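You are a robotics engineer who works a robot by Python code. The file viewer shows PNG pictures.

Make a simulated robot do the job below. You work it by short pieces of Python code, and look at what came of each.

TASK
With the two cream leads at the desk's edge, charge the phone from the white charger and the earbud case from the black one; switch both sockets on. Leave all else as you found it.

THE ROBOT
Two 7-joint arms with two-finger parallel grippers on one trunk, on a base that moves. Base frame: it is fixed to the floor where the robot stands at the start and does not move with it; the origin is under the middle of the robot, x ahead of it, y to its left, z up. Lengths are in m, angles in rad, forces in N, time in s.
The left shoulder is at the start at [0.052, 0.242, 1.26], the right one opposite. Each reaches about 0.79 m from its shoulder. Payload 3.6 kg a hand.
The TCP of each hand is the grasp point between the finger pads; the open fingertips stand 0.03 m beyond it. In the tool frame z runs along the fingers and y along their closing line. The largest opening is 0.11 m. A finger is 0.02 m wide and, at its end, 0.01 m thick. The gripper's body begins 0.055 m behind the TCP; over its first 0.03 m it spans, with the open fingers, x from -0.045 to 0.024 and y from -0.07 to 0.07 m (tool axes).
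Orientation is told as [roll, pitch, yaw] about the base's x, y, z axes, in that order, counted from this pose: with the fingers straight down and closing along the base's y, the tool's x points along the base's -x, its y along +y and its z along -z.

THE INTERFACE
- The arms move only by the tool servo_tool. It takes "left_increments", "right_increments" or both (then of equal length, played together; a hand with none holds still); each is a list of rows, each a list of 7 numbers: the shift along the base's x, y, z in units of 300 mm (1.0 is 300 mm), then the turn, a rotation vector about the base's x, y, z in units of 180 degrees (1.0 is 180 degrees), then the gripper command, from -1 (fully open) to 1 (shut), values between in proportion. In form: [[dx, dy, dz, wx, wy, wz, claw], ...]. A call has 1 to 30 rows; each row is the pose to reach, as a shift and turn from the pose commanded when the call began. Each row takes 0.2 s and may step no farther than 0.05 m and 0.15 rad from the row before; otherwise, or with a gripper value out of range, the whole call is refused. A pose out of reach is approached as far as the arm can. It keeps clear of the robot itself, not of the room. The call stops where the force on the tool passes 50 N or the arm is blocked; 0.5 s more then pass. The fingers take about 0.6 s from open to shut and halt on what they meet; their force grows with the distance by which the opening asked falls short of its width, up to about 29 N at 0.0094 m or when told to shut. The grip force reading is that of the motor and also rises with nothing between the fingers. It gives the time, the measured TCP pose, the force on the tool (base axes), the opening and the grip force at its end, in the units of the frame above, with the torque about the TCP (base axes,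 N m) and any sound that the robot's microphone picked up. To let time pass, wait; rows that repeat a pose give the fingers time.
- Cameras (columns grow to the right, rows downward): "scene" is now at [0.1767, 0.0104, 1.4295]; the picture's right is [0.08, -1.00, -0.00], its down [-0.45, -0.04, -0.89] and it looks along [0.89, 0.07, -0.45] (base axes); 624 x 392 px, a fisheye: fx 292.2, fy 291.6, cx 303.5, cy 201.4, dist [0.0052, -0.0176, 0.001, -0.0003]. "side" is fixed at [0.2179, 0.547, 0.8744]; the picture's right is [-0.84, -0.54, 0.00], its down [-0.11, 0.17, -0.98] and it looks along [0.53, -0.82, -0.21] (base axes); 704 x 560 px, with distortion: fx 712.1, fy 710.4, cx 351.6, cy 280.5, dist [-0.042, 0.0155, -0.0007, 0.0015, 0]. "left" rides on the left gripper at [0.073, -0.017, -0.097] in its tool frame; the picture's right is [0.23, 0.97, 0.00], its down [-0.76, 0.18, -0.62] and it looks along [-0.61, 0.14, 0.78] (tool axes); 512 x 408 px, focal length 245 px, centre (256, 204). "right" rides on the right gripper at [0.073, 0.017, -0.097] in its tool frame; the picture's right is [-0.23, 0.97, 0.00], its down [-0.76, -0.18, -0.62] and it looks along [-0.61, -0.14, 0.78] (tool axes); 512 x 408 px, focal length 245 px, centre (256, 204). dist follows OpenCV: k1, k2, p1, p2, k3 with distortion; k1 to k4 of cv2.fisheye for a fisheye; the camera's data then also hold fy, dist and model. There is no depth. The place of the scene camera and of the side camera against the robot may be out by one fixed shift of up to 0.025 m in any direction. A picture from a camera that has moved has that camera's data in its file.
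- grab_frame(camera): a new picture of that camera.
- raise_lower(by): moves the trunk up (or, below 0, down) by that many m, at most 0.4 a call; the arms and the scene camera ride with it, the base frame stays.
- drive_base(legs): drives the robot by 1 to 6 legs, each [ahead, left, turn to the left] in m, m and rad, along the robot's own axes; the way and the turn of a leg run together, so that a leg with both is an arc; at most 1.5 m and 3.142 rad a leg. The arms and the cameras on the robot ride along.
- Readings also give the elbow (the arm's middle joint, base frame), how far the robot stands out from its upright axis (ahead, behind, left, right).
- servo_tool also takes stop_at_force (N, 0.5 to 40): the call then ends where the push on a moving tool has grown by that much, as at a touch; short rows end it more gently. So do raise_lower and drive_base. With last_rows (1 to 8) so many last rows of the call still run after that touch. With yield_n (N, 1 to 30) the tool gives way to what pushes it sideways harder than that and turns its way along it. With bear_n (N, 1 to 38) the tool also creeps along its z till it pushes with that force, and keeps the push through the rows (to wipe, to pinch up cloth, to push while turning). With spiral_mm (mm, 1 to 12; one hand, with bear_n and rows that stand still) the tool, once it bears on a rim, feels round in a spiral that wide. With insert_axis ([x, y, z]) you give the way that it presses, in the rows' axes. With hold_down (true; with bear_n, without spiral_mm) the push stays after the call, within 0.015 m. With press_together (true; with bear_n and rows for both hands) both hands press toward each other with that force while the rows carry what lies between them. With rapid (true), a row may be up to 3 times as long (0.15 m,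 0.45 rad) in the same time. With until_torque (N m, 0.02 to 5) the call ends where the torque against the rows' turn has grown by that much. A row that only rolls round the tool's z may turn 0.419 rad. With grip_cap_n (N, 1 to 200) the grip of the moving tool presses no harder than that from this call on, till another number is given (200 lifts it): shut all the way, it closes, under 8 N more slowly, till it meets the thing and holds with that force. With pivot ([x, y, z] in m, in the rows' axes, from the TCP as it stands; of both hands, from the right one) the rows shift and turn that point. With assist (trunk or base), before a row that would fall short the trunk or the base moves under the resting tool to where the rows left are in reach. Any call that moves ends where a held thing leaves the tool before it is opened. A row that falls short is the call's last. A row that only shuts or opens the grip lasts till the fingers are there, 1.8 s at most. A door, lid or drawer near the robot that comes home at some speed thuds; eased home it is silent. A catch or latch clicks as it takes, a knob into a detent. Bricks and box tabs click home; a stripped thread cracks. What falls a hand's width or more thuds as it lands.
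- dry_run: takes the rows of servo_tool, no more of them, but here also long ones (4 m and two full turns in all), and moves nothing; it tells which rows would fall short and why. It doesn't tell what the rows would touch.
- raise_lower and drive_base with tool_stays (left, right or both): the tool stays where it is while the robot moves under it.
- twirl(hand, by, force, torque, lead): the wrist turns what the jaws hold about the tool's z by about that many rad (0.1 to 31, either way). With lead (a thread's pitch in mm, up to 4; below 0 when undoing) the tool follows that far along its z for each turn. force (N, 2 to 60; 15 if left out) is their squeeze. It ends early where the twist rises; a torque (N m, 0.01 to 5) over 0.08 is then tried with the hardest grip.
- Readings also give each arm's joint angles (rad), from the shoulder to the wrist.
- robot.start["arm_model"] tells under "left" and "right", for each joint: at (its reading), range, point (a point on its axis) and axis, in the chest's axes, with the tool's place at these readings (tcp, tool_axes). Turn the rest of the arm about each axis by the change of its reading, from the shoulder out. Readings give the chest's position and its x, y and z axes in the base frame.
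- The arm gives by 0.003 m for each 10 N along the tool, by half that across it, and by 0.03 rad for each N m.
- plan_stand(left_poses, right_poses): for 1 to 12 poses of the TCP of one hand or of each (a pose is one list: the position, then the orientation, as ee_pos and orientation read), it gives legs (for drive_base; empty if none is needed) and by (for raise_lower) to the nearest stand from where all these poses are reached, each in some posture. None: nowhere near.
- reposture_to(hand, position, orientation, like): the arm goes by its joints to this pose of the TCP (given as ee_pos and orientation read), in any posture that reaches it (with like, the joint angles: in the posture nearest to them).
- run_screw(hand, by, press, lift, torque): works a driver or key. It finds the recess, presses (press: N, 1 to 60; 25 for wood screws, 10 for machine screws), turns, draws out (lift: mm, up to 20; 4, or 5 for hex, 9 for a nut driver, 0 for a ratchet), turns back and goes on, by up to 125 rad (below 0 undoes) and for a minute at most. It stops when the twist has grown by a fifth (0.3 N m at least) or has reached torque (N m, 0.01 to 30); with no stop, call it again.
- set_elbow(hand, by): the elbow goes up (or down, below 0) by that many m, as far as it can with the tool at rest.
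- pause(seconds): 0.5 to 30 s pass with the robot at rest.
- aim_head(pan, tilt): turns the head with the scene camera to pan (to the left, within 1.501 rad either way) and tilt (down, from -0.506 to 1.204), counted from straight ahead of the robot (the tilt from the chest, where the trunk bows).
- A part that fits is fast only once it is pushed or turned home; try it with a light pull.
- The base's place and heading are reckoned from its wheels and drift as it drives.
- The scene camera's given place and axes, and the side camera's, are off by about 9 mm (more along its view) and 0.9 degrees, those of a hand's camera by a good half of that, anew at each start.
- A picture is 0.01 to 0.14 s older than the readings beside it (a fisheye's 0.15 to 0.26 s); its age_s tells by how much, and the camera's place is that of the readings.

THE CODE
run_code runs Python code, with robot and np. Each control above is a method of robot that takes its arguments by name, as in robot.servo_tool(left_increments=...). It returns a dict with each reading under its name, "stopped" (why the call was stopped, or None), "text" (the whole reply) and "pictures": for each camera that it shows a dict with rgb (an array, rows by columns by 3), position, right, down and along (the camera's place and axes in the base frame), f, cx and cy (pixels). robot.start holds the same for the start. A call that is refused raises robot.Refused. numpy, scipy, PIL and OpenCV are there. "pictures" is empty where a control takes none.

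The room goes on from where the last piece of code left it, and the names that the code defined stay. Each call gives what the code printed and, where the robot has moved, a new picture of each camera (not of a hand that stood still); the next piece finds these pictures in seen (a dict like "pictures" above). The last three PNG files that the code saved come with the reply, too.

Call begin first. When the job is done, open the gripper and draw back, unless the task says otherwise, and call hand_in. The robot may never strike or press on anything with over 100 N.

Request:
begin()

```text
The code runs in /workdir/runs/start0.
clock: 0.0
left_ee_pos: [0.5612, 0.1495, 0.7835]
left_orientation: [-0.002, 0.003, -0.001]
left_wrist_force: [0.2, 0.4, 0.2]
left_wrist_torque: [0.01, -0.03, 0.0]
left_width: 0.1101
left_finger_force: 0.0
left_joint angles: [1.005, 0.089, -1.047, 0.59, 1.283, -1.492, 0.876]
left_elbow: [0.3074, 0.2445, 1.0824]
right_ee_pos: [0.4206, -0.22, 0.7053]
right_orientation: [0.001, 0.0, 0.0]
right_wrist_force: [0.5, 0.3, 0.4]
right_wrist_torque: [-0.01, 0.03, 0.0]
right_width: 0.1099
right_finger_force: 0.0
right_joint angles: [0.958, 0.562, -1.707, 1.267, -2.372, 1.105, -2.525]
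right_elbow: [0.2622, -0.3837, 1.0767]
trunk travel left (down, up): [-0.375, 0.388]
robot x, y, heading: [-0.0007, 0.0035, -0.001]
stands out: [0.62, 0.296, 0.32, 0.454]
chest position: [0.0327, 0.0005, 1.2616]
chest axes: [[0.996, 0.0, -0.0892], [0.0, 1.0, 0.0001], [0.0892, -0.0001, 0.996]]
head pan, tilt: [0.084, 0.471]
at 0 s; pictures: scene, right, left, side
```

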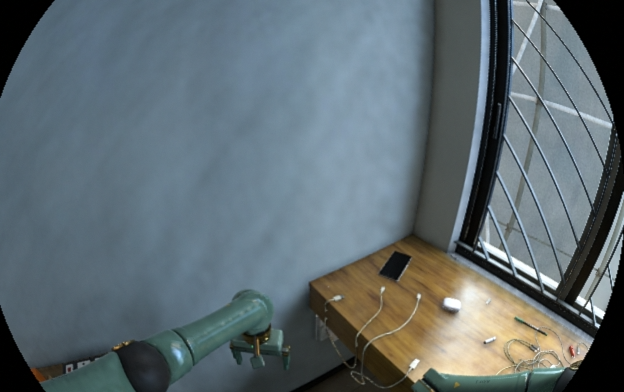

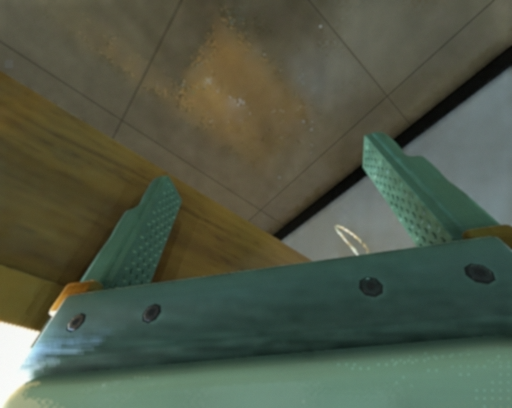

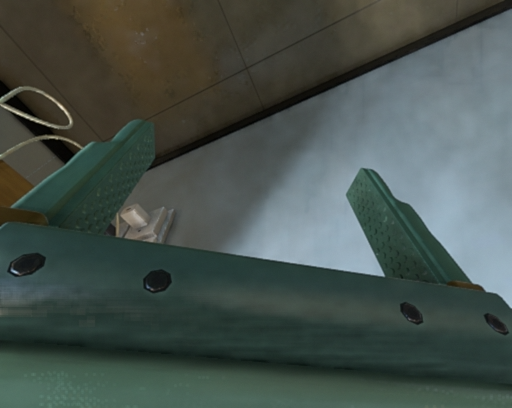

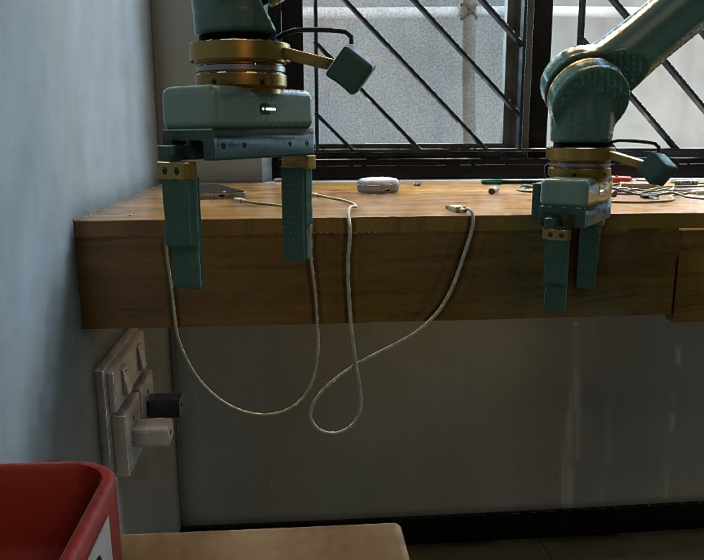

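```python
import numpy as np, cv2
from PIL import Image
s=robot.start
print(s.keys())
for k,v in s['pictures'].items():
    print(k,{kk:(vv if kk!='rgb' else vv.shape) for kk,vv in v.items()})
print(s['arm_model'])
def save(p,name,crop=None,scale=2):
    im=p['rgb'] if isinstance(p,dict) else p
    if crop is not None:
        x0,y0,x1,y1=crop
        im=im[y0:y1,x0:x1]
    im=cv2.resize(im,None,fx=scale,fy=scale,interpolation=cv2.INTER_CUBIC)
    Image.fromarray(im).save(name)
r=robot.aim_head(pan=-0.45,tilt=0.85)
print(r['text'])
```

```text
dict_keys(['stopped', 'text', 'clock', 'left_ee_pos', 'left_orientation', 'left_wrist_force', 'left_wrist_torque', 'left_width', 'left_finger_force', 'left_joint angles', 'left_elbow', 'right_ee_pos', 'right_orientation', 'right_wrist_force', 'right_wrist_torque', 'right_width', 'right_finger_force', 'right_joint angles', 'right_elbow', 'trunk travel left (down, up)', 'robot x, y, heading', 'stands out', 'chest position', 'chest axes', 'head pan, tilt', 'pictures', 'arm_model'])
scene {'position': array([0.1767, 0.0104, 1.4295]), 'right': array([ 8.380e-02, -9.965e-01, -1.000e-04]), 'down': array([-0.4528, -0.038 , -0.8908]), 'along': array([ 0.8877,  0.0747, -0.4544]), 'f': 292.2, 'cx': 303.5, 'cy': 201.4, 'fy': 291.6, 'dist': array([ 0.0052, -0.0176,  0.001 , -0.0003]), 'model': 'fisheye', 'age_s': 0.237, 'rgb': (392, 624, 3)}
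right {'position': array([ 0.3496, -0.2051,  0.8027]), 'right': array([ 0.2269,  0.9739, -0.0015]), 'down': array([ 0.7615, -0.1764,  0.6237]), 'along': array([ 0.6072, -0.1426, -0.7817]), 'f': 245.1, 'cx': 256.0, 'cy': 204.0, 'age_s': 0.041, 'rgb': (408, 512, 3)}
left {'position': array([0.4893, 0.1321, 0.8798]), 'right': array([-2.260e-01,  9.742e-01,  3.000e-04]), 'down': array([0.7626, 0.1767, 0.6222]), 'along': array([ 0.6061,  0.1407, -0.7828]), 'f': 245.1, 'cx': 256.0, 'cy': 204.0, 'age_s': 0.048, 'rgb': (408, 512, 3)}
side {'position': array([0.2179, 0.547 , 0.8744]), 'right': array([-0.8426, -0.5385,  0.    ]), 'down': array([-0.1117,  0.1748, -0.9782]), 'along': array([ 0.5268, -0.8243, -0.2075]), 'f': 712.1, 'cx': 351.6, 'cy': 280.5, 'fy': 710.4, 'dist': array([-0.042 ,  0.0155, -0.0007,  0.0015,  0.    ]), 'model': 'radial', 'age_s': 0.054, 'rgb': (560, 704, 3)}
{'left': {'at': [1.00514, 0.08831, -1.04755, 0.59027, 1.28282, -1.49261, 0.87598], 'range': [[-1.15192, 2.96706], [-0.40143, 2.56563], [-2.56563, 2.56563], [0.03491, 2.51327], [-2.86234, 2.86234], [-2.86234, 2.86234], [-3.00197, 3.00197]], 'point': [[0.0193, 0.1738, 0.0002], [0.0193, 0.2418, 0.0002], [0.0981, 0.25, -0.0497], [0.2915, 0.2441, -0.1551], [0.3785, 0.229, -0.1943], [0.5516, 0.1493, -0.2396], [0.5565, 0.1493, -0.2944]], 'axis': [[0.0, -1.0, 0.0001], [0.5355, 0.0, 0.8445], [-0.8412, -0.0882, 0.5335], [-0.4267, -0.4977, -0.7551], [-0.8837, 0.4069, 0.2311], [-0.7066, -0.5548, 0.4392], [-0.0888, 0.0002, 0.996]], 'slides': [False, False, False, False, False, False, False], 'tcp': [0.5685, 0.1492, -0.4288], 'tool_axes': [[-0.996, -0.0008, -0.0888], [-0.0008, 1.0, -0.0002], [0.0888, -0.0002, -0.996]]}, 'right': {'at': [0.95731, 0.5613, -1.70711, 1.26781, -2.37225, 1.10497, -2.52532], 'range': [[-1.15192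, 2.96706], [-0.40143, 2.56563], [-2.56563, 2.56563], [0.03491, 2.51327], [-2.86234, 2.86234], [-2.86234, 2.86234], [-3.00197, 3.00197]], 'point': [[0.0193, -0.1736, 0.0002], [0.0193, -0.2416, 0.0002], [0.0841, -0.2915, -0.0453], [0.2457, -0.3833, -0.1638], [0.312, -0.3462, -0.2236], [0.4184, -0.2206, -0.3295], [0.4233, -0.2206, -0.3843]], 'axis': [[0.0, -1.0, 0.0001], [-0.5753, 0.0, -0.818], [0.6925, -0.5323, -0.487], [0.6291, 0.1151, 0.7687], [0.5437, 0.6417, -0.541], [-0.4541, 0.7061, -0.5433], [0.0892, -0.0007, -0.996]], 'slides': [False, False, False, False, False, False, False], 'tcp': [0.4354, -0.2207, -0.5188], 'tool_axes': [[-0.996, -0.0003, -0.0892], [-0.0002, 1.0, -0.0007], [0.0892, -0.0007, -0.996]]}}
clock: 1.4
left_ee_pos: [0.5612, 0.1495, 0.7835]
left_orientation: [-0.002, 0.001, -0.001]
left_wrist_force: [0.4, -0.3, 0.1]
left_wrist_torque: [-0.03, -0.04, 0.0]
left_width: 0.1101
left_finger_force: 0.1
left_joint angles: [1.005, 0.089, -1.047, 0.59, 1.283, -1.492, 0.876]
left_elbow: [0.3074, 0.2445, 1.0824]
right_ee_pos: [0.4206, -0.22, 0.7053]
right_orientation: [0.001, 0.0, 0.0]
right_wrist_force: [0.2, 0.8, 0.4]
right_wrist_torque: [0.02, 0.0, 0.0]
right_width: 0.1099
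right_finger_force: 0.1
right_joint angles: [0.958, 0.562, -1.707, 1.267, -2.372, 1.105, -2.525]
right_elbow: [0.2622, -0.3837, 1.0767]
trunk travel left (down, up): [-0.375, 0.388]
robot x, y, heading: [-0.0007, 0.0035, -0.001]
stands out: [0.62, 0.296, 0.32, 0.454]
chest position: [0.0327, 0.0005, 1.2616]
chest axes: [[0.996, 0.0, -0.0892], [0.0, 1.0, 0.0001], [0.0892, -0.0001, 0.996]]
head pan, tilt: [-0.452, 0.848]
at 1 s; pictures: scene, side
```

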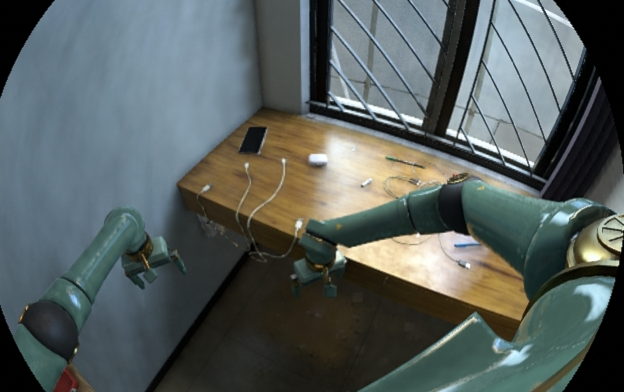

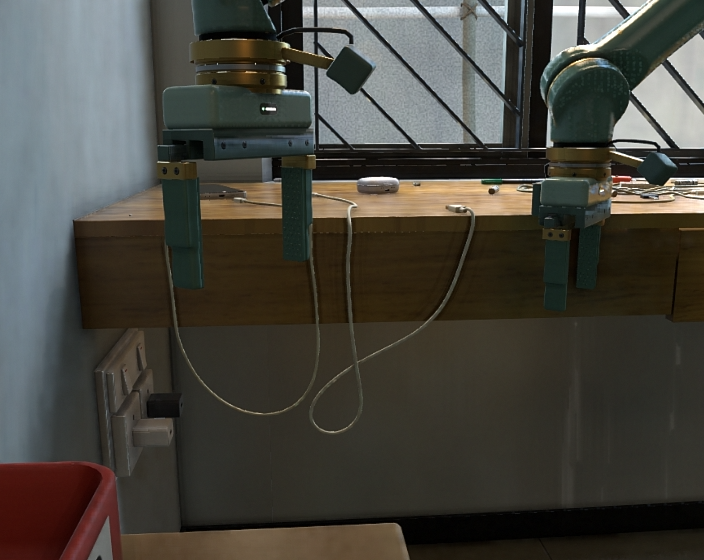

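```python
save(seen['scene'],'a.png',(160,90,400,310),4)
save(seen['side'],'b.png',(60,300,260,500),5)
save(seen['side'],'c.png',(150,150,520,250),3)
print({k:v for k,v in seen['scene'].items() if k!='rgb'})
```

```text
{'position': array([ 0.1448, -0.0451,  1.3859]), 'right': array([-4.366e-01, -8.997e-01,  2.000e-04]), 'down': array([-0.6755,  0.3277, -0.6605]), 'along': array([ 0.5942, -0.2885, -0.7508]), 'f': 292.2, 'cx': 303.5, 'cy': 201.4, 'fy': 291.6, 'dist': array([ 0.0052, -0.0176,  0.001 , -0.0003]), 'model': 'fisheye', 'age_s': 0.236}
at 1 s; pictures: a.png, b.png, c.png
```

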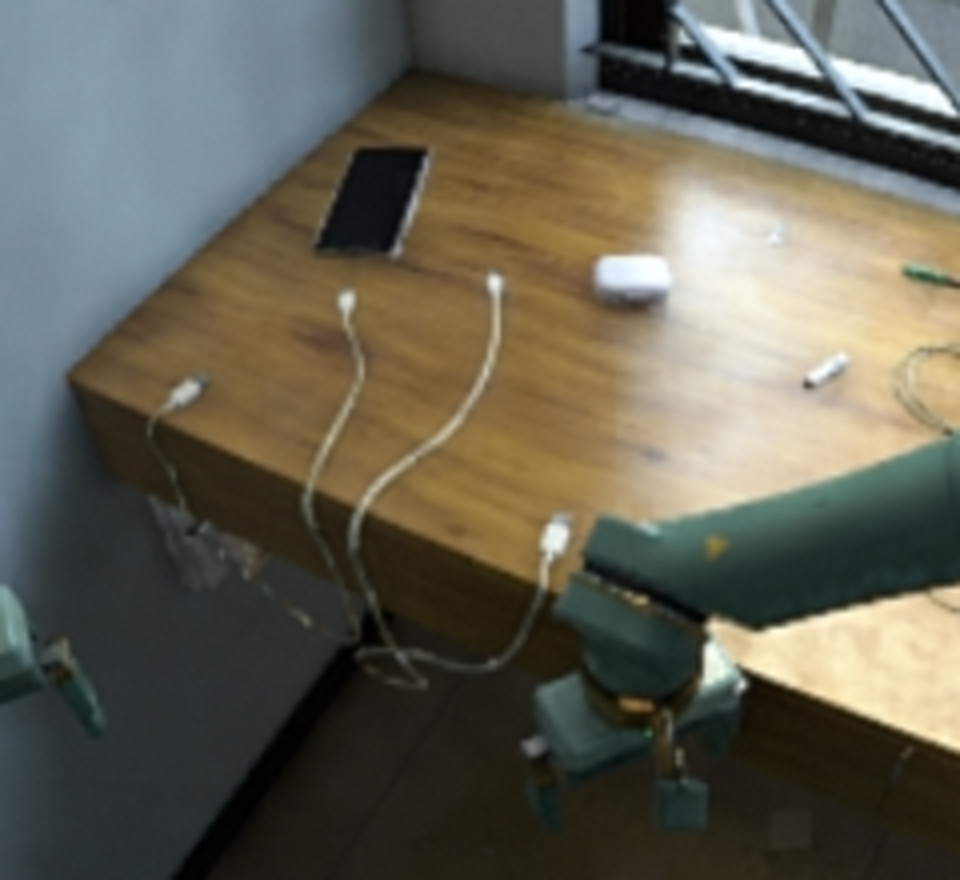

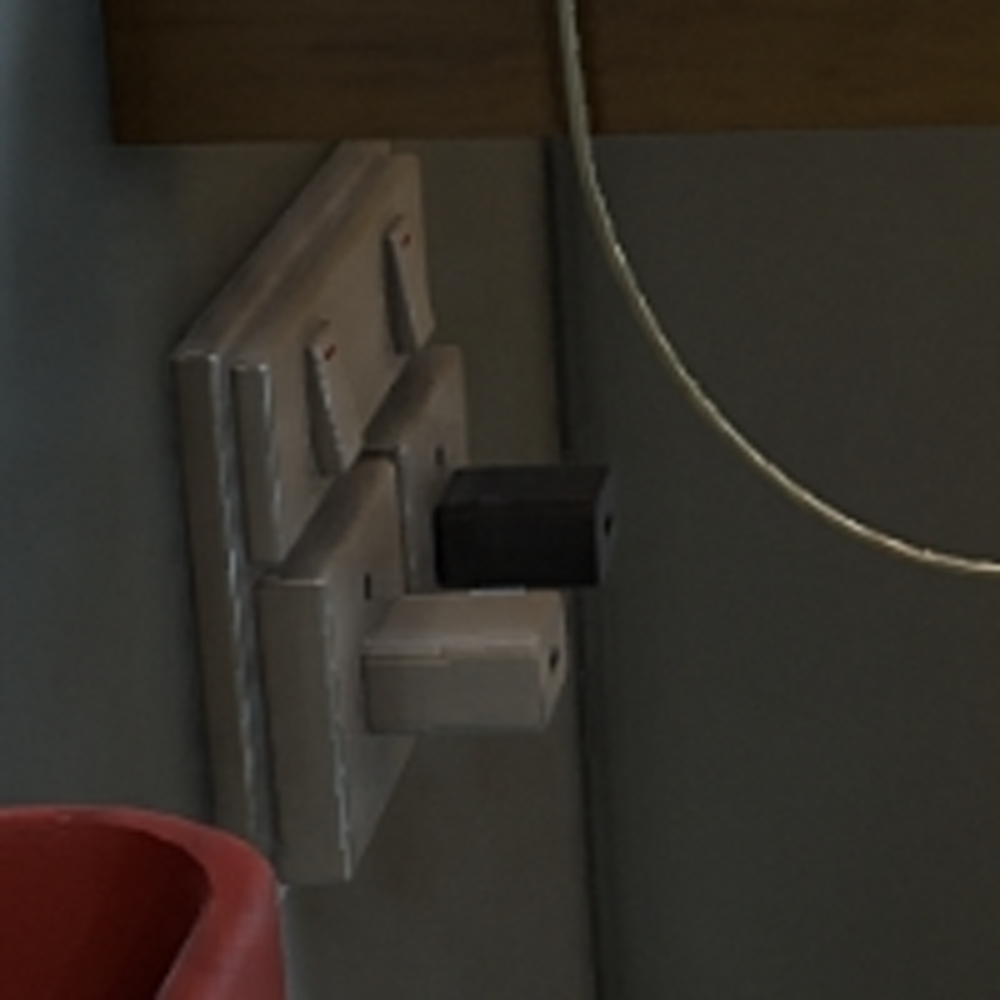

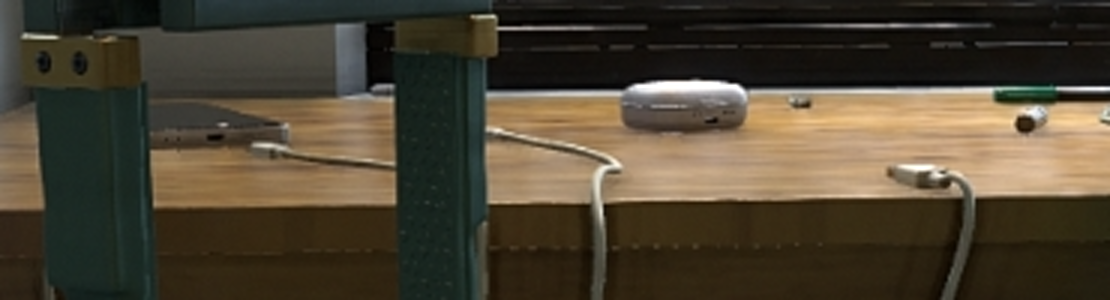

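```python
from scipy.spatial.transform import Rotation as Rot
def ray(p,u,v):
    fy=p.get('fy',p['f'])
    K=np.array([[p['f'],0,p['cx']],[0,fy,p['cy']],[0,0,1.]])
    pt=np.array([[[u,v]]],float)
    m=p.get('model')
    if m=='fisheye':
        xy=cv2.fisheye.undistortPoints(pt,K,np.array(p['dist']))[0,0]
    elif m=='radial':
        xy=cv2.undistortPoints(pt,K,np.array(p['dist']))[0,0]
    else:
        xy=np.array([(u-p['cx'])/p['f'],(v-p['cy'])/fy])
    d=xy[0]*np.array(p['right'])+xy[1]*np.array(p['down'])+np.array(p['along'])
    return np.array(p['position']),d/np.linalg.norm(d)
def proj(p,X):
    X=np.atleast_2d(X)-np.array(p['position'])
    c=np.stack([X@p['right'],X@p['down'],X@p['along']],1)
    fy=p.get('fy',p['f'])
    K=np.array([[p['f'],0,p['cx']],[0,fy,p['cy']],[0,0,1.]])
    m=p.get('model')
    if m=='fisheye':
        uv=cv2.fisheye.projectPoints(c[None],np.zeros(3),np.zeros(3),K,np.array(p['dist']))[0][0]
    elif m=='radial':
        uv=cv2.projectPoints(c,np.zeros(3),np.zeros(3),K,np.array(p['dist']))[0][:,0]
    else:
        uv=np.stack([p['f']*c[:,0]/c[:,2]+p['cx'],fy*c[:,1]/c[:,2]+p['cy']],1)
    return uv if len(uv)>1 else uv[0]
def tri(*obs):
    A=np.zeros((3,3));b=np.zeros(3);rs=[]
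    for p,u,v in obs:
        o,d=ray(p,u,v);M=np.eye(3)-np.outer(d,d);A+=M;b+=M@o;rs.append((o,M))
    X=np.linalg.solve(A,b)
    return X,[float(np.linalg.norm(M@(X-o))) for o,M in rs]
def onz(p,u,v,z):
    o,d=ray(p,u,v);return o+d*(z-o[2])/d[2]
def onplane(p,u,v,P,n):
    o,d=ray(p,u,v);return o+d*((np.array(P)-o)@n)/(d@n)
np.set_printoptions(precision=4,suppress=True)
sc=seen['scene'];sd=seen['side'];sc0=sc;sd0=sd
def S(x,y):return (sc,160+x/4-.375,90+y/4-.375)
print('corner',tri(S(68,377),(sd,74,221)))
print('usbB',tri(S(555,540),(sd,457,208)))
print('case',tri(S(633,275),(sd,378,184)))
print('phone corner',tri(S(398,252),(sd,246,192)))
print('small A',tri(S(346,300),(sd,239,200)))
for n,(x,y) in dict(corner=(68,377),edge1=(540,590),edge2=(950,755),back=(412,70),usbA=(187,390),sA=(346,300),sB=(495,285),usbB=(555,540),ph1=(316,247),ph2=(398,252),ph3=(430,150),ph4=(357,149),case=(633,275)).items():
    print(n,onz(*S(x,y),0.76))
```

```text
corner (array([0.8863, 0.0549, 0.771 ]), [0.009473394223755729, 0.009473394223755812])
usbB (array([ 0.5619, -0.2297,  0.7818]), [0.0044779015424091795, 0.004477901542409091])
case (array([ 0.7656, -0.3929,  0.7909]), [0.00547201000646039, 0.005472010006460456])
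phone corner (array([ 0.8905, -0.2368,  0.7823]), [0.008391720110217184, 0.008391720110217354])
small A (array([ 0.8555, -0.1802,  0.778 ]), [0.007087621945369622, 0.007087621945369743])
corner [0.8871 0.0503 0.76  ]
edge1 [ 0.5392 -0.2111  0.76  ]
edge2 [ 0.3164 -0.3813  0.76  ]
back [ 1.1946 -0.3624  0.76  ]
usbA [ 0.8249 -0.0403  0.76  ]
sA [ 0.8668 -0.1867  0.76  ]
sB [ 0.8286 -0.3037  0.76  ]
usbB [ 0.5716 -0.2371  0.76  ]
ph1 [ 0.9465 -0.1843  0.76  ]
ph2 [ 0.9061 -0.2463  0.76  ]
ph3 [ 1.0401 -0.3258  0.76  ]
ph4 [ 1.0759 -0.2636  0.76  ]
case [ 0.7903 -0.4114  0.76  ]
at 1 s; pictures: none, as the robot has not moved
```

```python
r=robot.aim_head(pan=0.7,tilt=1.0); p1=robot.grab_frame(camera='scene')['pictures']['scene']; save(p1,'a.png',None,2)
r=robot.aim_head(pan=-1.4,tilt=0.9); p2=robot.grab_frame(camera='scene')['pictures']['scene']; save(p2,'b.png',None,2)
r=robot.aim_head(pan=0.0,tilt=1.1); p3=robot.grab_frame(camera='scene')['pictures']['scene']; save(p3,'c.png',None,2)
```

```text
at 7 s; pictures: scene, side, a.png, b.png, c.png
```

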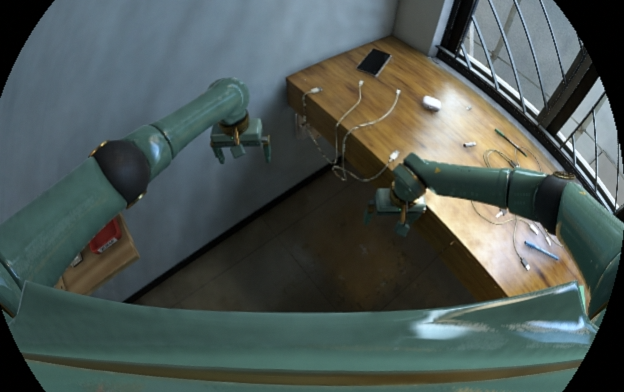

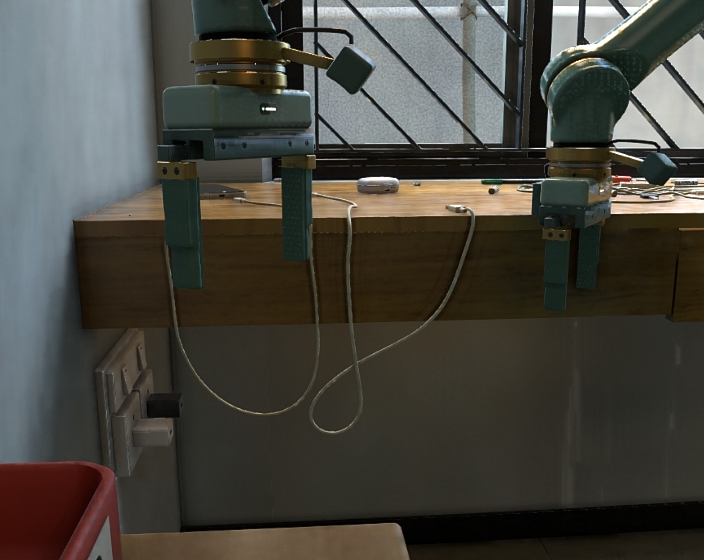

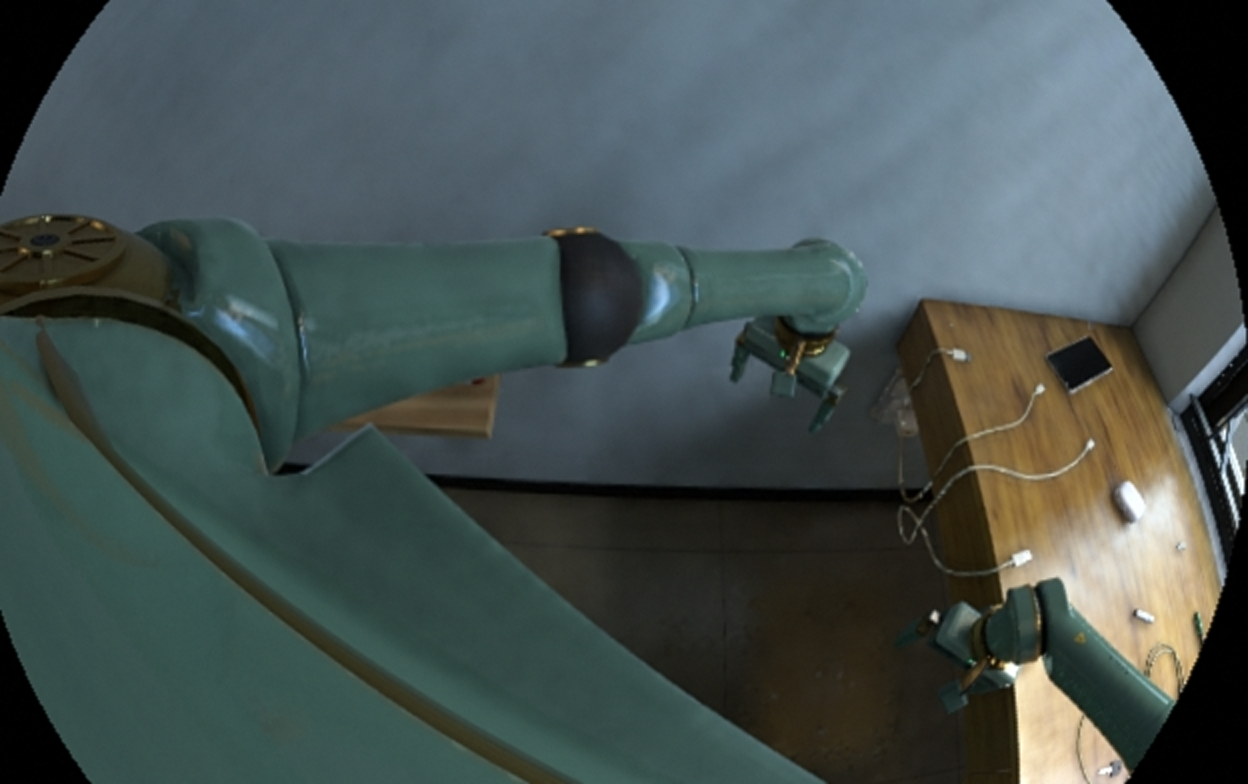

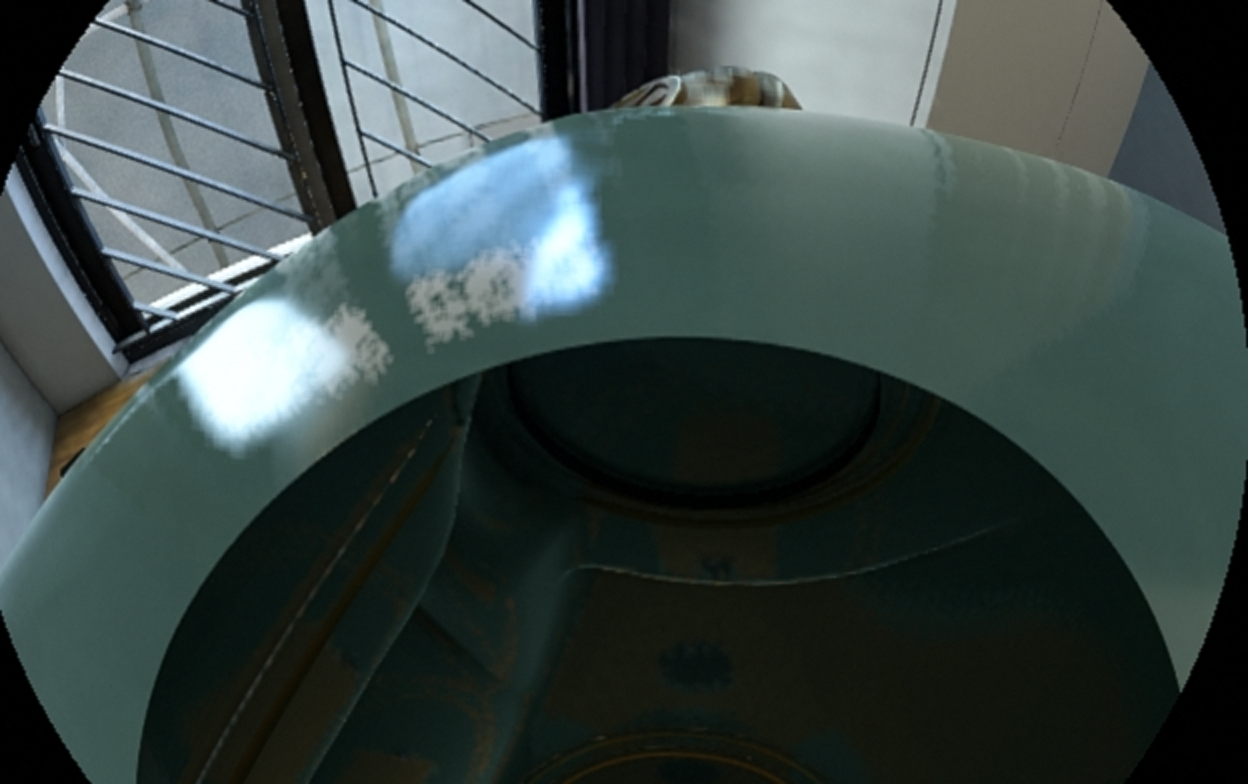

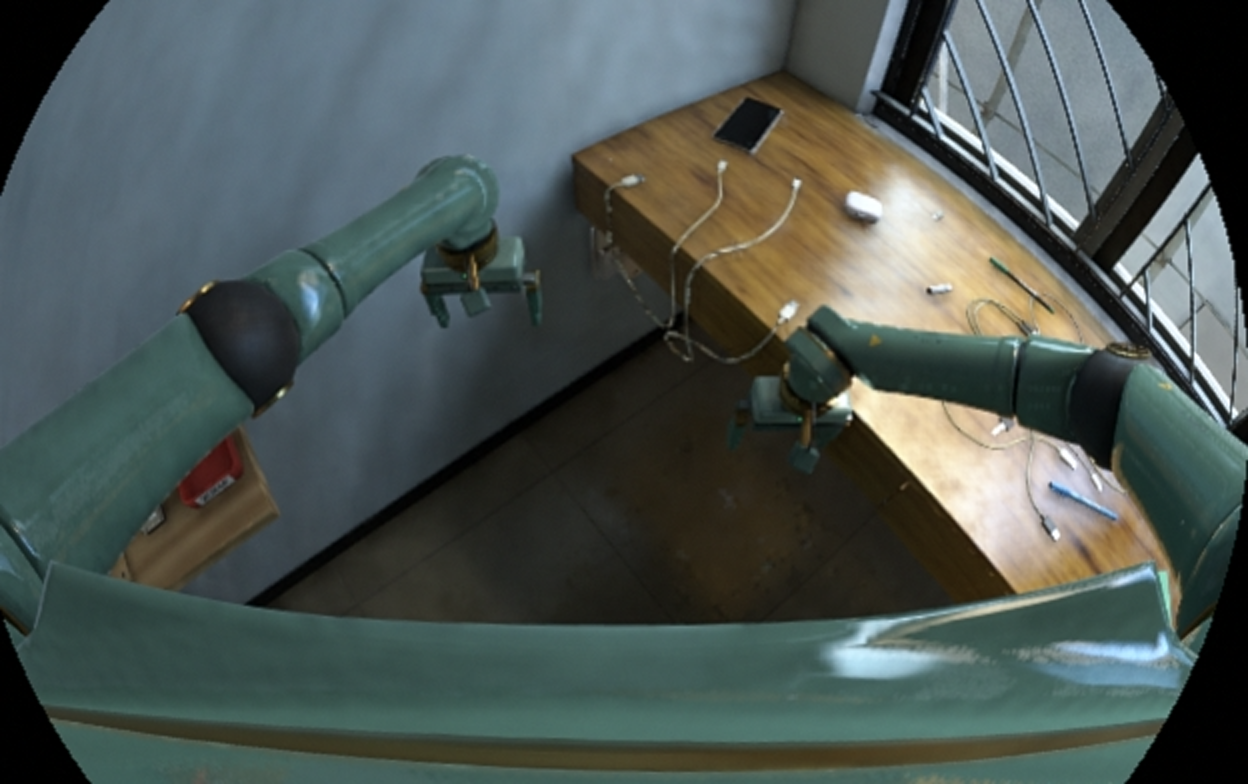

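```python
O=np.array([0.882,0.052,0.0]); ea=np.array([-0.798,-0.603,0]);ea/=np.linalg.norm(ea); eb=np.array([-ea[1],ea[0],0]); ez=np.array([0,0,1.])
RD=np.stack([ea,eb,ez],1)
def D(X): return (np.array(X)-O)@RD
def W(x): return O+RD@np.array(x,float)
print(eb,'robot',D([0,0,0]),'L',D(s['left_ee_pos']),'R',D(s['right_ee_pos']),'side',D(sd['position']))
for n,(u,v) in dict(corner=(74,221),cornerlow=(83,328),pl_near_top=(95,371),pl_far_top=(128,329),pl_near_bot=(108,466)).items():
    print(n,D(onplane(sd,u,v,O,ea)))
for a in (0.06,0.07,0.08,0.09):
  for n,(u,v) in dict(white=(170.7,431.7),black=(181.5,404.7)).items():
    print(a,n,D(onplane(sd,u,v,O+a*ea,ea)))
print('shelf',tri((p3,139,257),(sd,400,524)),D(tri((p3,139,257),(sd,400,524))[0]))
print('desk bottom',D(onplane(sd,300,324,O,eb)),D(onplane(sd,300,219,O,eb)),D(onplane(sd,650,215,O,eb)),D(onplane(sd,74,221,O,eb)))
for n,(x,y) in dict(corner=(68,377),edge1=(540,590),edge2=(950,755),back=(412,70),usbA=(187,390),sA=(346,300),sB=(495,285),usbB=(555,540),ph1=(316,247),ph2=(398,252),ph3=(430,150),ph4=(357,149),case=(633,275)).items():
    print(n,D(onz(*S(x,y),0.77)))
print('loopA',D(onplane(sd,262,414,O-0.01*eb,eb)),'loopB',D(onplane(sd,335,433,O-0.01*eb,eb)))
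```

```text
[ 0.6029 -0.7978  0.    ] robot [ 0.735  -0.4902  0.    ] L [ 0.1972 -0.2712  0.7835] R [ 0.5321 -0.0612  0.7053] side [ 0.2314 -0.7953  0.8744]
corner [ 0.     -0.0404  0.7822]
cornerlow [-0.     -0.0394  0.6658]
pl_near_top [ 0.     -0.0087  0.6062]
pl_far_top [-0.      0.158   0.6087]
pl_near_bot [-0.      0.0112  0.4785]
0.06 white [0.06   0.1021 0.481 ]
0.06 black [0.06   0.1963 0.4816]
0.07 white [0.07   0.0497 0.5039]
0.07 black [0.07   0.1385 0.5045]
0.08 white [ 0.08   -0.0026  0.5269]
0.08 black [0.08   0.0806 0.5274]
0.09 white [ 0.09   -0.055   0.5498]
0.09 black [0.09   0.0228 0.5504]
shelf (array([0.2956, 0.3896, 0.7657]), [0.006872640473476715, 0.006872640473476873]) [ 0.2643 -0.6228  0.7657]
desk bottom [0.2342 0.     0.6547] [0.236  0.     0.7766] [0.6435 0.     0.7777] [-0.0124  0.      0.7772]
corner [ 0.0073 -0.0015  0.77  ]
edge1 [ 0.4355 -0.0027  0.77  ]
edge2 [ 0.7115 -0.0013  0.77  ]
back [0.0108 0.5049 0.77  ]
usbA [0.1099 0.0327 0.77  ]
sA [0.1639 0.1725 0.77  ]
sB [0.2633 0.2417 0.77  ]
usbB [0.4255 0.037  0.77  ]
ph1 [0.0999 0.2179 0.77  ]
ph2 [0.1684 0.2427 0.77  ]
ph3 [0.1103 0.3845 0.77  ]
ph4 [0.0453 0.3569 0.77  ]
case [0.3572 0.3035 0.77  ]
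loopA [ 0.188  -0.01    0.5492] loopB [ 0.2733 -0.01    0.5224]
at 7 s; pictures: none, as the robot has not moved
```

```python
R0=np.diag([-1.,1,-1])
def o2R(o): return Rot.from_euler('xyz',o).as_matrix()@R0
def R2o(R): return Rot.from_matrix(R@R0.T).as_euler('xyz')
st={}
def upd(r):
    for k,v in r.items():
        if k not in('pictures','text'): st[k]=v
    return r
upd(r)
G={'left':-1.,'right':-1.}
def pose(h): return np.array(st[h+'_ee_pos']),o2R(st[h+'_orientation'])
def gcmd(w): return float(np.clip(1-2*w/0.11,-1,1))
def unit(v): v=np.array(v,float);return v/np.linalg.norm(v)
def RZX(z,x):
    "tool rotation from z and approx x, both in desk frame -> base frame"
    z=unit(z);x=np.array(x,float);x=unit(x-(x@z)*z);y=np.cross(z,x)
    return RD@np.stack([x,y,z],1)
def mkrows(h,wps,g=None,step=0.04,rstep=0.13,hold=0):
    p0,Ra=pose(h); g=G[h] if g is None else g
    rows=[];pp,Rp=p0,Ra
    for p,R in wps:
        p=pp if p is None else np.array(p); R=Rp if R is None else R
        rv=Rot.from_matrix(R@Rp.T).as_rotvec()
        n=max(1,int(np.ceil(max(np.linalg.norm(p-pp)/step,np.linalg.norm(rv)/rstep))))
        for i in range(1,n+1):
            t=i/n; q=pp+(p-pp)*t; Q=Rot.from_rotvec(rv*t).as_matrix()@Rp
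            rows.append([*((q-p0)/0.3),*(Rot.from_matrix(Q@Ra.T).as_rotvec()/np.pi),g])
        pp,Rp=p,R
    rows+= [rows[-1]]*hold
    return [[float(x) for x in r] for r in rows]
def fk(h,q=None):
    m=s['arm_model'][h]; q=st[h+'_joint angles'] if q is None else q
    Rr=np.eye(3);t=np.zeros(3);pts=[]
    for i in range(7):
        pt=np.array(m['point'][i]);ax=unit(m['axis'][i])
        pts.append(Rr@pt+t)
        Ri=Rot.from_rotvec(ax*(q[i]-m['at'][i])).as_matrix()
        t=Rr@(pt-Ri@pt)+t;Rr=Rr@Ri
    pts.append(Rr@np.array(m['tcp'])+t)
    C=np.array(st['chest axes']).T;c=np.array(st['chest position'])
    return np.array([c+C@p for p in pts]),C@Rr@np.array(m['tool_axes']).T
def show(h):
    p,R=pose(h);pts,_=fk(h)
    print(h,'D',D(p),'z',R[:,2]@RD,'x',R[:,0]@RD,'w',st[h+'_width'],'gf',st[h+'_finger_force'],'F',np.array(st[h+'_wrist_force'])@RD,'elbow',D(st[h+'_elbow']),'wrist',D(pts[5]),'q',st[h+'_joint angles'])
def go(h,wps,g=None,step=0.04,rstep=0.13,hold=0,quiet=False,**kw):
    if g is not None: G[h]=g
    rows=mkrows(h,wps,g,step,rstep,hold)
    assert len(rows)<=30,len(rows)
    r=upd(robot.servo_tool(**{h+'_increments':rows},**kw))
    if r['stopped']: print('STOPPED',r['stopped'])
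    if not quiet: show(h)
    return r
def dry(h,wps,**k):
    r=robot.dry_run(**{h+'_increments':mkrows(h,wps,**k)});print(r['text']);return r
def cam(c): return robot.grab_frame(camera=c)['pictures'][c]
CAMT={'left':np.array([0.073,-0.017,-0.097]),'right':np.array([0.073,0.017,-0.097])}
print(fk('left'),pose('left'))
show('left');show('right')
Rl=RZX([-0.15,1,-0.15],[1,0,0])
d=dry('left',[(W([0.17,-0.25,0.7]),None),(W([0.13,-0.12,0.53]),Rl)])
print(d.keys())
print(robot.plan_stand(left_poses=[[*W([0.12,-0.10,0.53]),*R2o(Rl)]])['text'])
```

```text
(array([[0.0519, 0.1743, 1.2601],
       [0.0519, 0.2423, 1.2601],
       [0.126 , 0.2506, 1.2034],
       [0.3092, 0.2448, 1.0811],
       [0.3923, 0.2298, 1.0343],
       [0.5608, 0.1503, 0.9737],
       [0.5608, 0.1503, 0.9187],
       [0.5607, 0.1502, 0.7837]]), array([[-0.9999, -0.0023, -0.0004],
       [-0.0022,  1.    , -0.0005],
       [ 0.0004, -0.0005, -0.9999]])) (array([0.5612, 0.1495, 0.7835]), array([[-1.   ,  0.001, -0.001],
       [ 0.001,  1.   , -0.002],
       [ 0.001, -0.002, -1.   ]]))
left D [ 0.1972 -0.2712  0.7835] z [ 0.002  0.001 -1.   ] x [ 0.7972 -0.6037  0.001 ] w 0.1101 gf 0.1 F [0.0816 0.4397 0.1   ] elbow [ 0.3424 -0.5     1.0824] wrist [ 0.197  -0.2721  0.9737] q [1.005, 0.089, -1.047, 0.59, 1.283, -1.492, 0.876]
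right D [ 0.5321 -0.0612  0.7053] z [-0.0006 -0.0008 -1.    ] x [ 0.7978 -0.6029  0.    ] w 0.1099 gf 0.0 F [-0.1188  0.3404 -0.5   ] elbow [ 0.7572 -0.026   1.0767] wrist [ 0.5326 -0.0608  0.8963] q [0.958, 0.562, -1.707, 1.267, -2.372, 1.105, -2.525]
left hand would fall short: row 1, 2, 3, 4, 5, 6, 7, 8, 9, 10, 11, 12, 13, 14, 15, 16 (row 1: the arm is stretched; short by 0.014 m and 0.0 rad; the last pose is in reach with the trunk moved by -0.35 m; with assist the robot looks for a place from which the rows are in reach)
dict_keys(['stopped', 'text', 'left hand would fall short', 'pictures'])
legs: [[0.15, -0.075, 0.0]]
by: -0.3
at 7 s; pictures: scene, side
```

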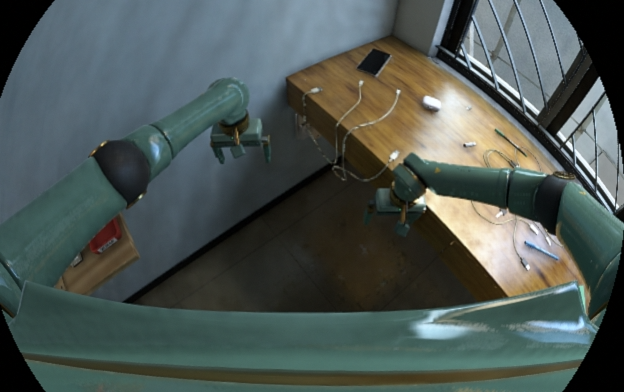

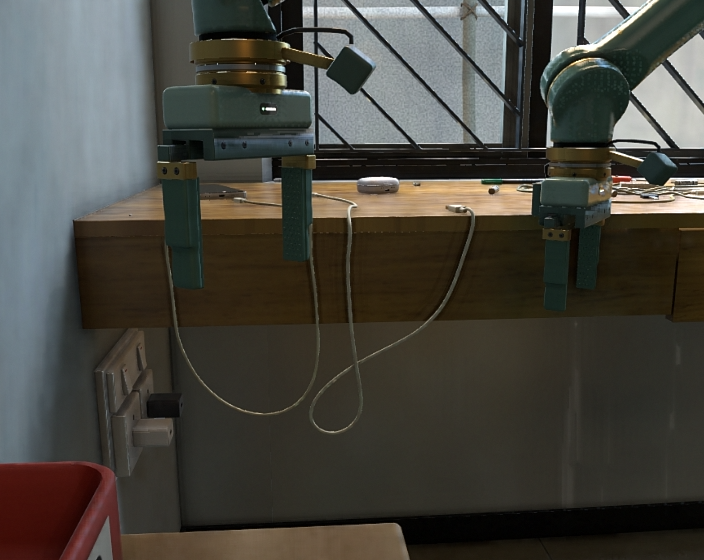

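```python
go('right',[(W([0.55,-0.08,0.80]),None),(W([0.55,-0.06,0.93]),None)])
go('left',[(W([0.22,-0.25,0.93]),None)])
print(st['stands out'],st['chest position'])
def P6(pd,R): return [float(x) for x in (*W(pd),*R2o(R))]
dph=unit([-0.37,0.93,0])
Rp=RZX([0,0,-1],-dph)
Rh=RZX([-0.5,0.3,-0.8],[1,-0.3,0])
print(robot.plan_stand(left_poses=[P6([0.14,0.21,0.80],Rp),P6([0.11,0.03,0.8],RZX([0,0,-1],[0,-1,0]))],right_poses=[P6([0.10,0.33,0.81],Rh)])['text'])
```

```text
right D [ 0.5501 -0.06    0.9304] z [-0.0006 -0.0008 -1.    ] x [ 0.799  -0.6013  0.    ] w 0.1099 gf 0.0 F [-0.2588  0.3209  0.4   ] elbow [0.8083 0.0398 1.1998] wrist [ 0.5501 -0.0605  1.1212] q [1.403, 0.901, -1.716, 1.969, -2.325, 1.571, -2.489]
left D [ 0.2204 -0.2486  0.9315] z [ 0.0036 -0.0002 -1.    ] x [ 0.7972 -0.6037  0.003 ] w 0.1101 gf 0.0 F [ 0.039  -0.2801 -0.6   ] elbow [ 0.3059 -0.5243  1.1081] wrist [ 0.2197 -0.2497  1.1213] q [1.089, 0.222, -0.977, 1.136, 1.585, -2.082, 1.408]
[0.607, 0.296, 0.365, 0.535] [0.0327, 0.0005, 1.2616]
legs: [[0.375, -0.075, 0.0], [0.0, 0.0, -0.262]]
by: -0.2
at 11 s; pictures: scene, right, left, side
```

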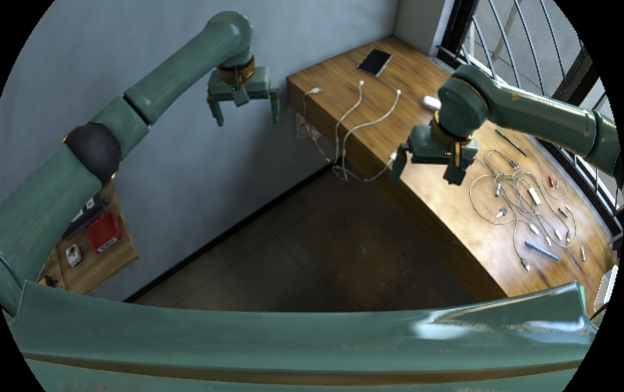

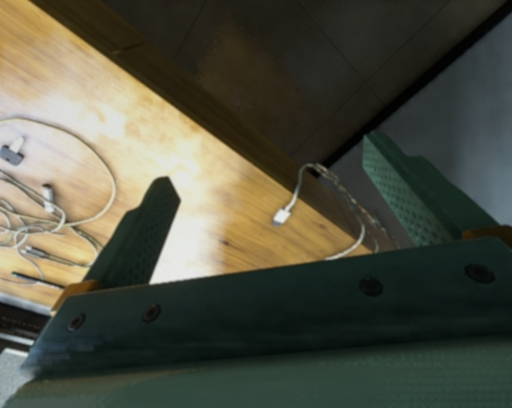

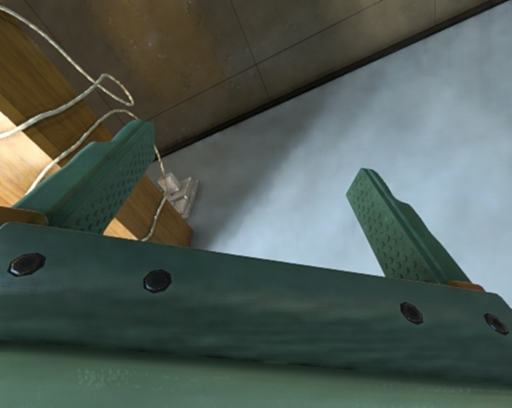

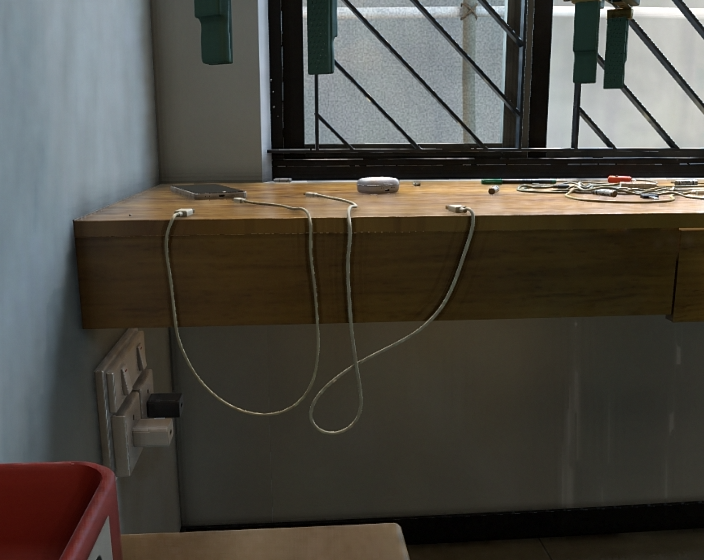

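```python
r=upd(robot.raise_lower(by=-0.12,tool_stays='both'));print(r['text'])
show('left');show('right')
```

```text
clock: 13.7
left_ee_pos: [0.5556, 0.118, 0.932]
left_orientation: [-0.002, 0.001, -0.001]
left_wrist_force: [0.1, -0.7, 0.4]
left_wrist_torque: [0.01, 0.04, 0.0]
left_width: 0.1101
left_finger_force: 0.0
left_joint angles: [1.405, 0.368, -1.075, 1.473, 2.094, -2.398, 1.871]
left_elbow: [0.3746, 0.3307, 1.0461]
right_ee_pos: [0.4073, -0.2322, 0.9308]
right_orientation: [0.001, 0.0, 0.0]
right_wrist_force: [0.3, -0.2, 0.0]
right_wrist_torque: [0.0, 0.02, 0.04]
right_width: 0.1099
right_finger_force: 0.2
right_joint angles: [1.716, 1.012, -1.576, 2.222, -2.22, 1.881, -2.534]
right_elbow: [0.2766, -0.4902, 1.1283]
trunk travel left (down, up): [-0.255, 0.508]
robot x, y, heading: [-0.0007, 0.0035, -0.001]
stands out: [0.611, 0.296, 0.406, 0.553]
chest position: [0.0698, -0.0011, 1.1413]
chest axes: [[0.9815, 0.0, -0.1915], [0.0, 1.0, 0.0001], [0.1915, -0.0001, 0.9815]]
head pan, tilt: [0.0, 1.1]
left D [ 0.2206 -0.2494  0.932 ] z [ 0.002  0.001 -1.   ] x [ 0.7972 -0.6037  0.001 ] w 0.1101 gf 0.0 F [0.3422 0.6188 0.4   ] elbow [ 0.2368 -0.5283  1.0461] wrist [ 0.2208 -0.2479  1.1218] q [1.405, 0.368, -1.075, 1.473, 2.094, -2.398, 1.871]
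right D [ 0.5501 -0.0594  0.9308] z [-0.0006 -0.0008 -1.    ] x [ 0.7978 -0.6029  0.    ] w 0.1099 gf 0.2 F [-0.1188  0.3404  0.    ] elbow [0.8099 0.0676 1.1283] wrist [ 0.5503 -0.059   1.1214] q [1.716, 1.012, -1.576, 2.222, -2.22, 1.881, -2.534]
at 14 s; pictures: scene, side
```

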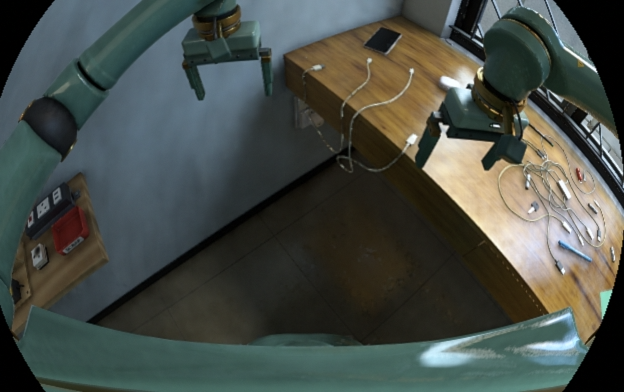

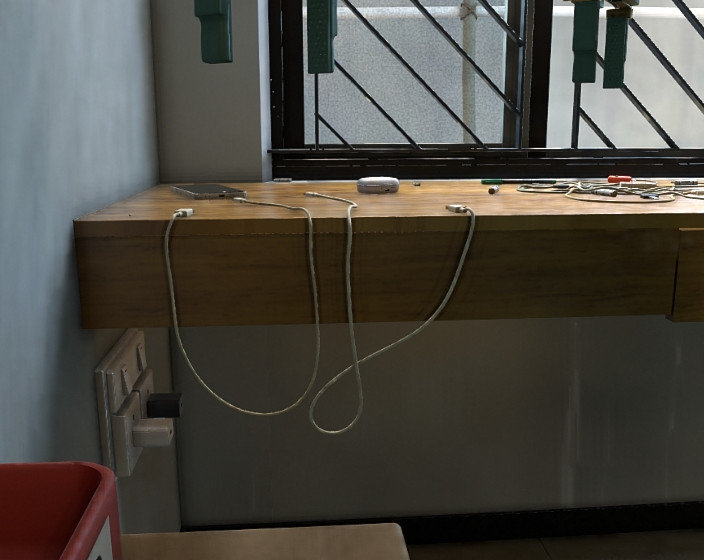

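```python
def base():
    x,y,th=st['robot x, y, heading'];h=np.array([np.cos(th),np.sin(th),0])
    print('base D',D([x,y,0])[:2],'head',(h@RD)[:2],'th',th,'out',st['stands out'],'chest',D(st['chest position']))
def drive_to(a,b,th,**kw):
    x,y,t0=st['robot x, y, heading'];d=W([a,b,0])[:2]-[x,y]
    c,sn=np.cos(t0),np.sin(t0);legs=[]
    if np.linalg.norm(d)>0.003: legs.append([float(c*d[0]+sn*d[1]),float(-sn*d[0]+c*d[1]),0.])
    if abs(th-t0)>0.005: legs.append([0.,0.,float(th-t0)])
    r=upd(robot.drive_base(legs=legs,**kw))
    if r['stopped']: print('STOPPED',r['stopped'])
    base();return r
r=drive_to(0.68,-0.40,-0.2,stop_at_force=10)
show('left');show('right')
```

```text
base D [ 0.6827 -0.3956] head [-0.6577  0.7533] th -0.206 out [0.612, 0.307, 0.406, 0.553] chest [ 0.6346 -0.3433  1.1419]
left D [ 0.2243 -0.056   0.9304] z [ 0.0007 -0.0007 -1.    ] x [ 0.6629 -0.7487  0.001 ] w 0.1101 gf 0.0 F [0.461  0.2783 0.1   ] elbow [ 0.1839 -0.3336  1.0468] wrist [ 0.2241 -0.0564  1.1215] q [1.403, 0.367, -1.075, 1.471, 2.091, -2.396, 1.868]
right D [0.584  0.0644 0.9311] z [ 0.0021 -0.0008 -1.    ] x [ 0.6637 -0.748   0.002 ] w 0.1099 gf 0.1 F [ 0.0195 -0.1401  0.1   ] elbow [0.8642 0.1388 1.1276] wrist [0.5845 0.0635 1.1208] q [1.714, 1.012, -1.578, 2.22, -2.22, 1.88, -2.534]
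at 18 s; pictures: scene, right, left, side
```

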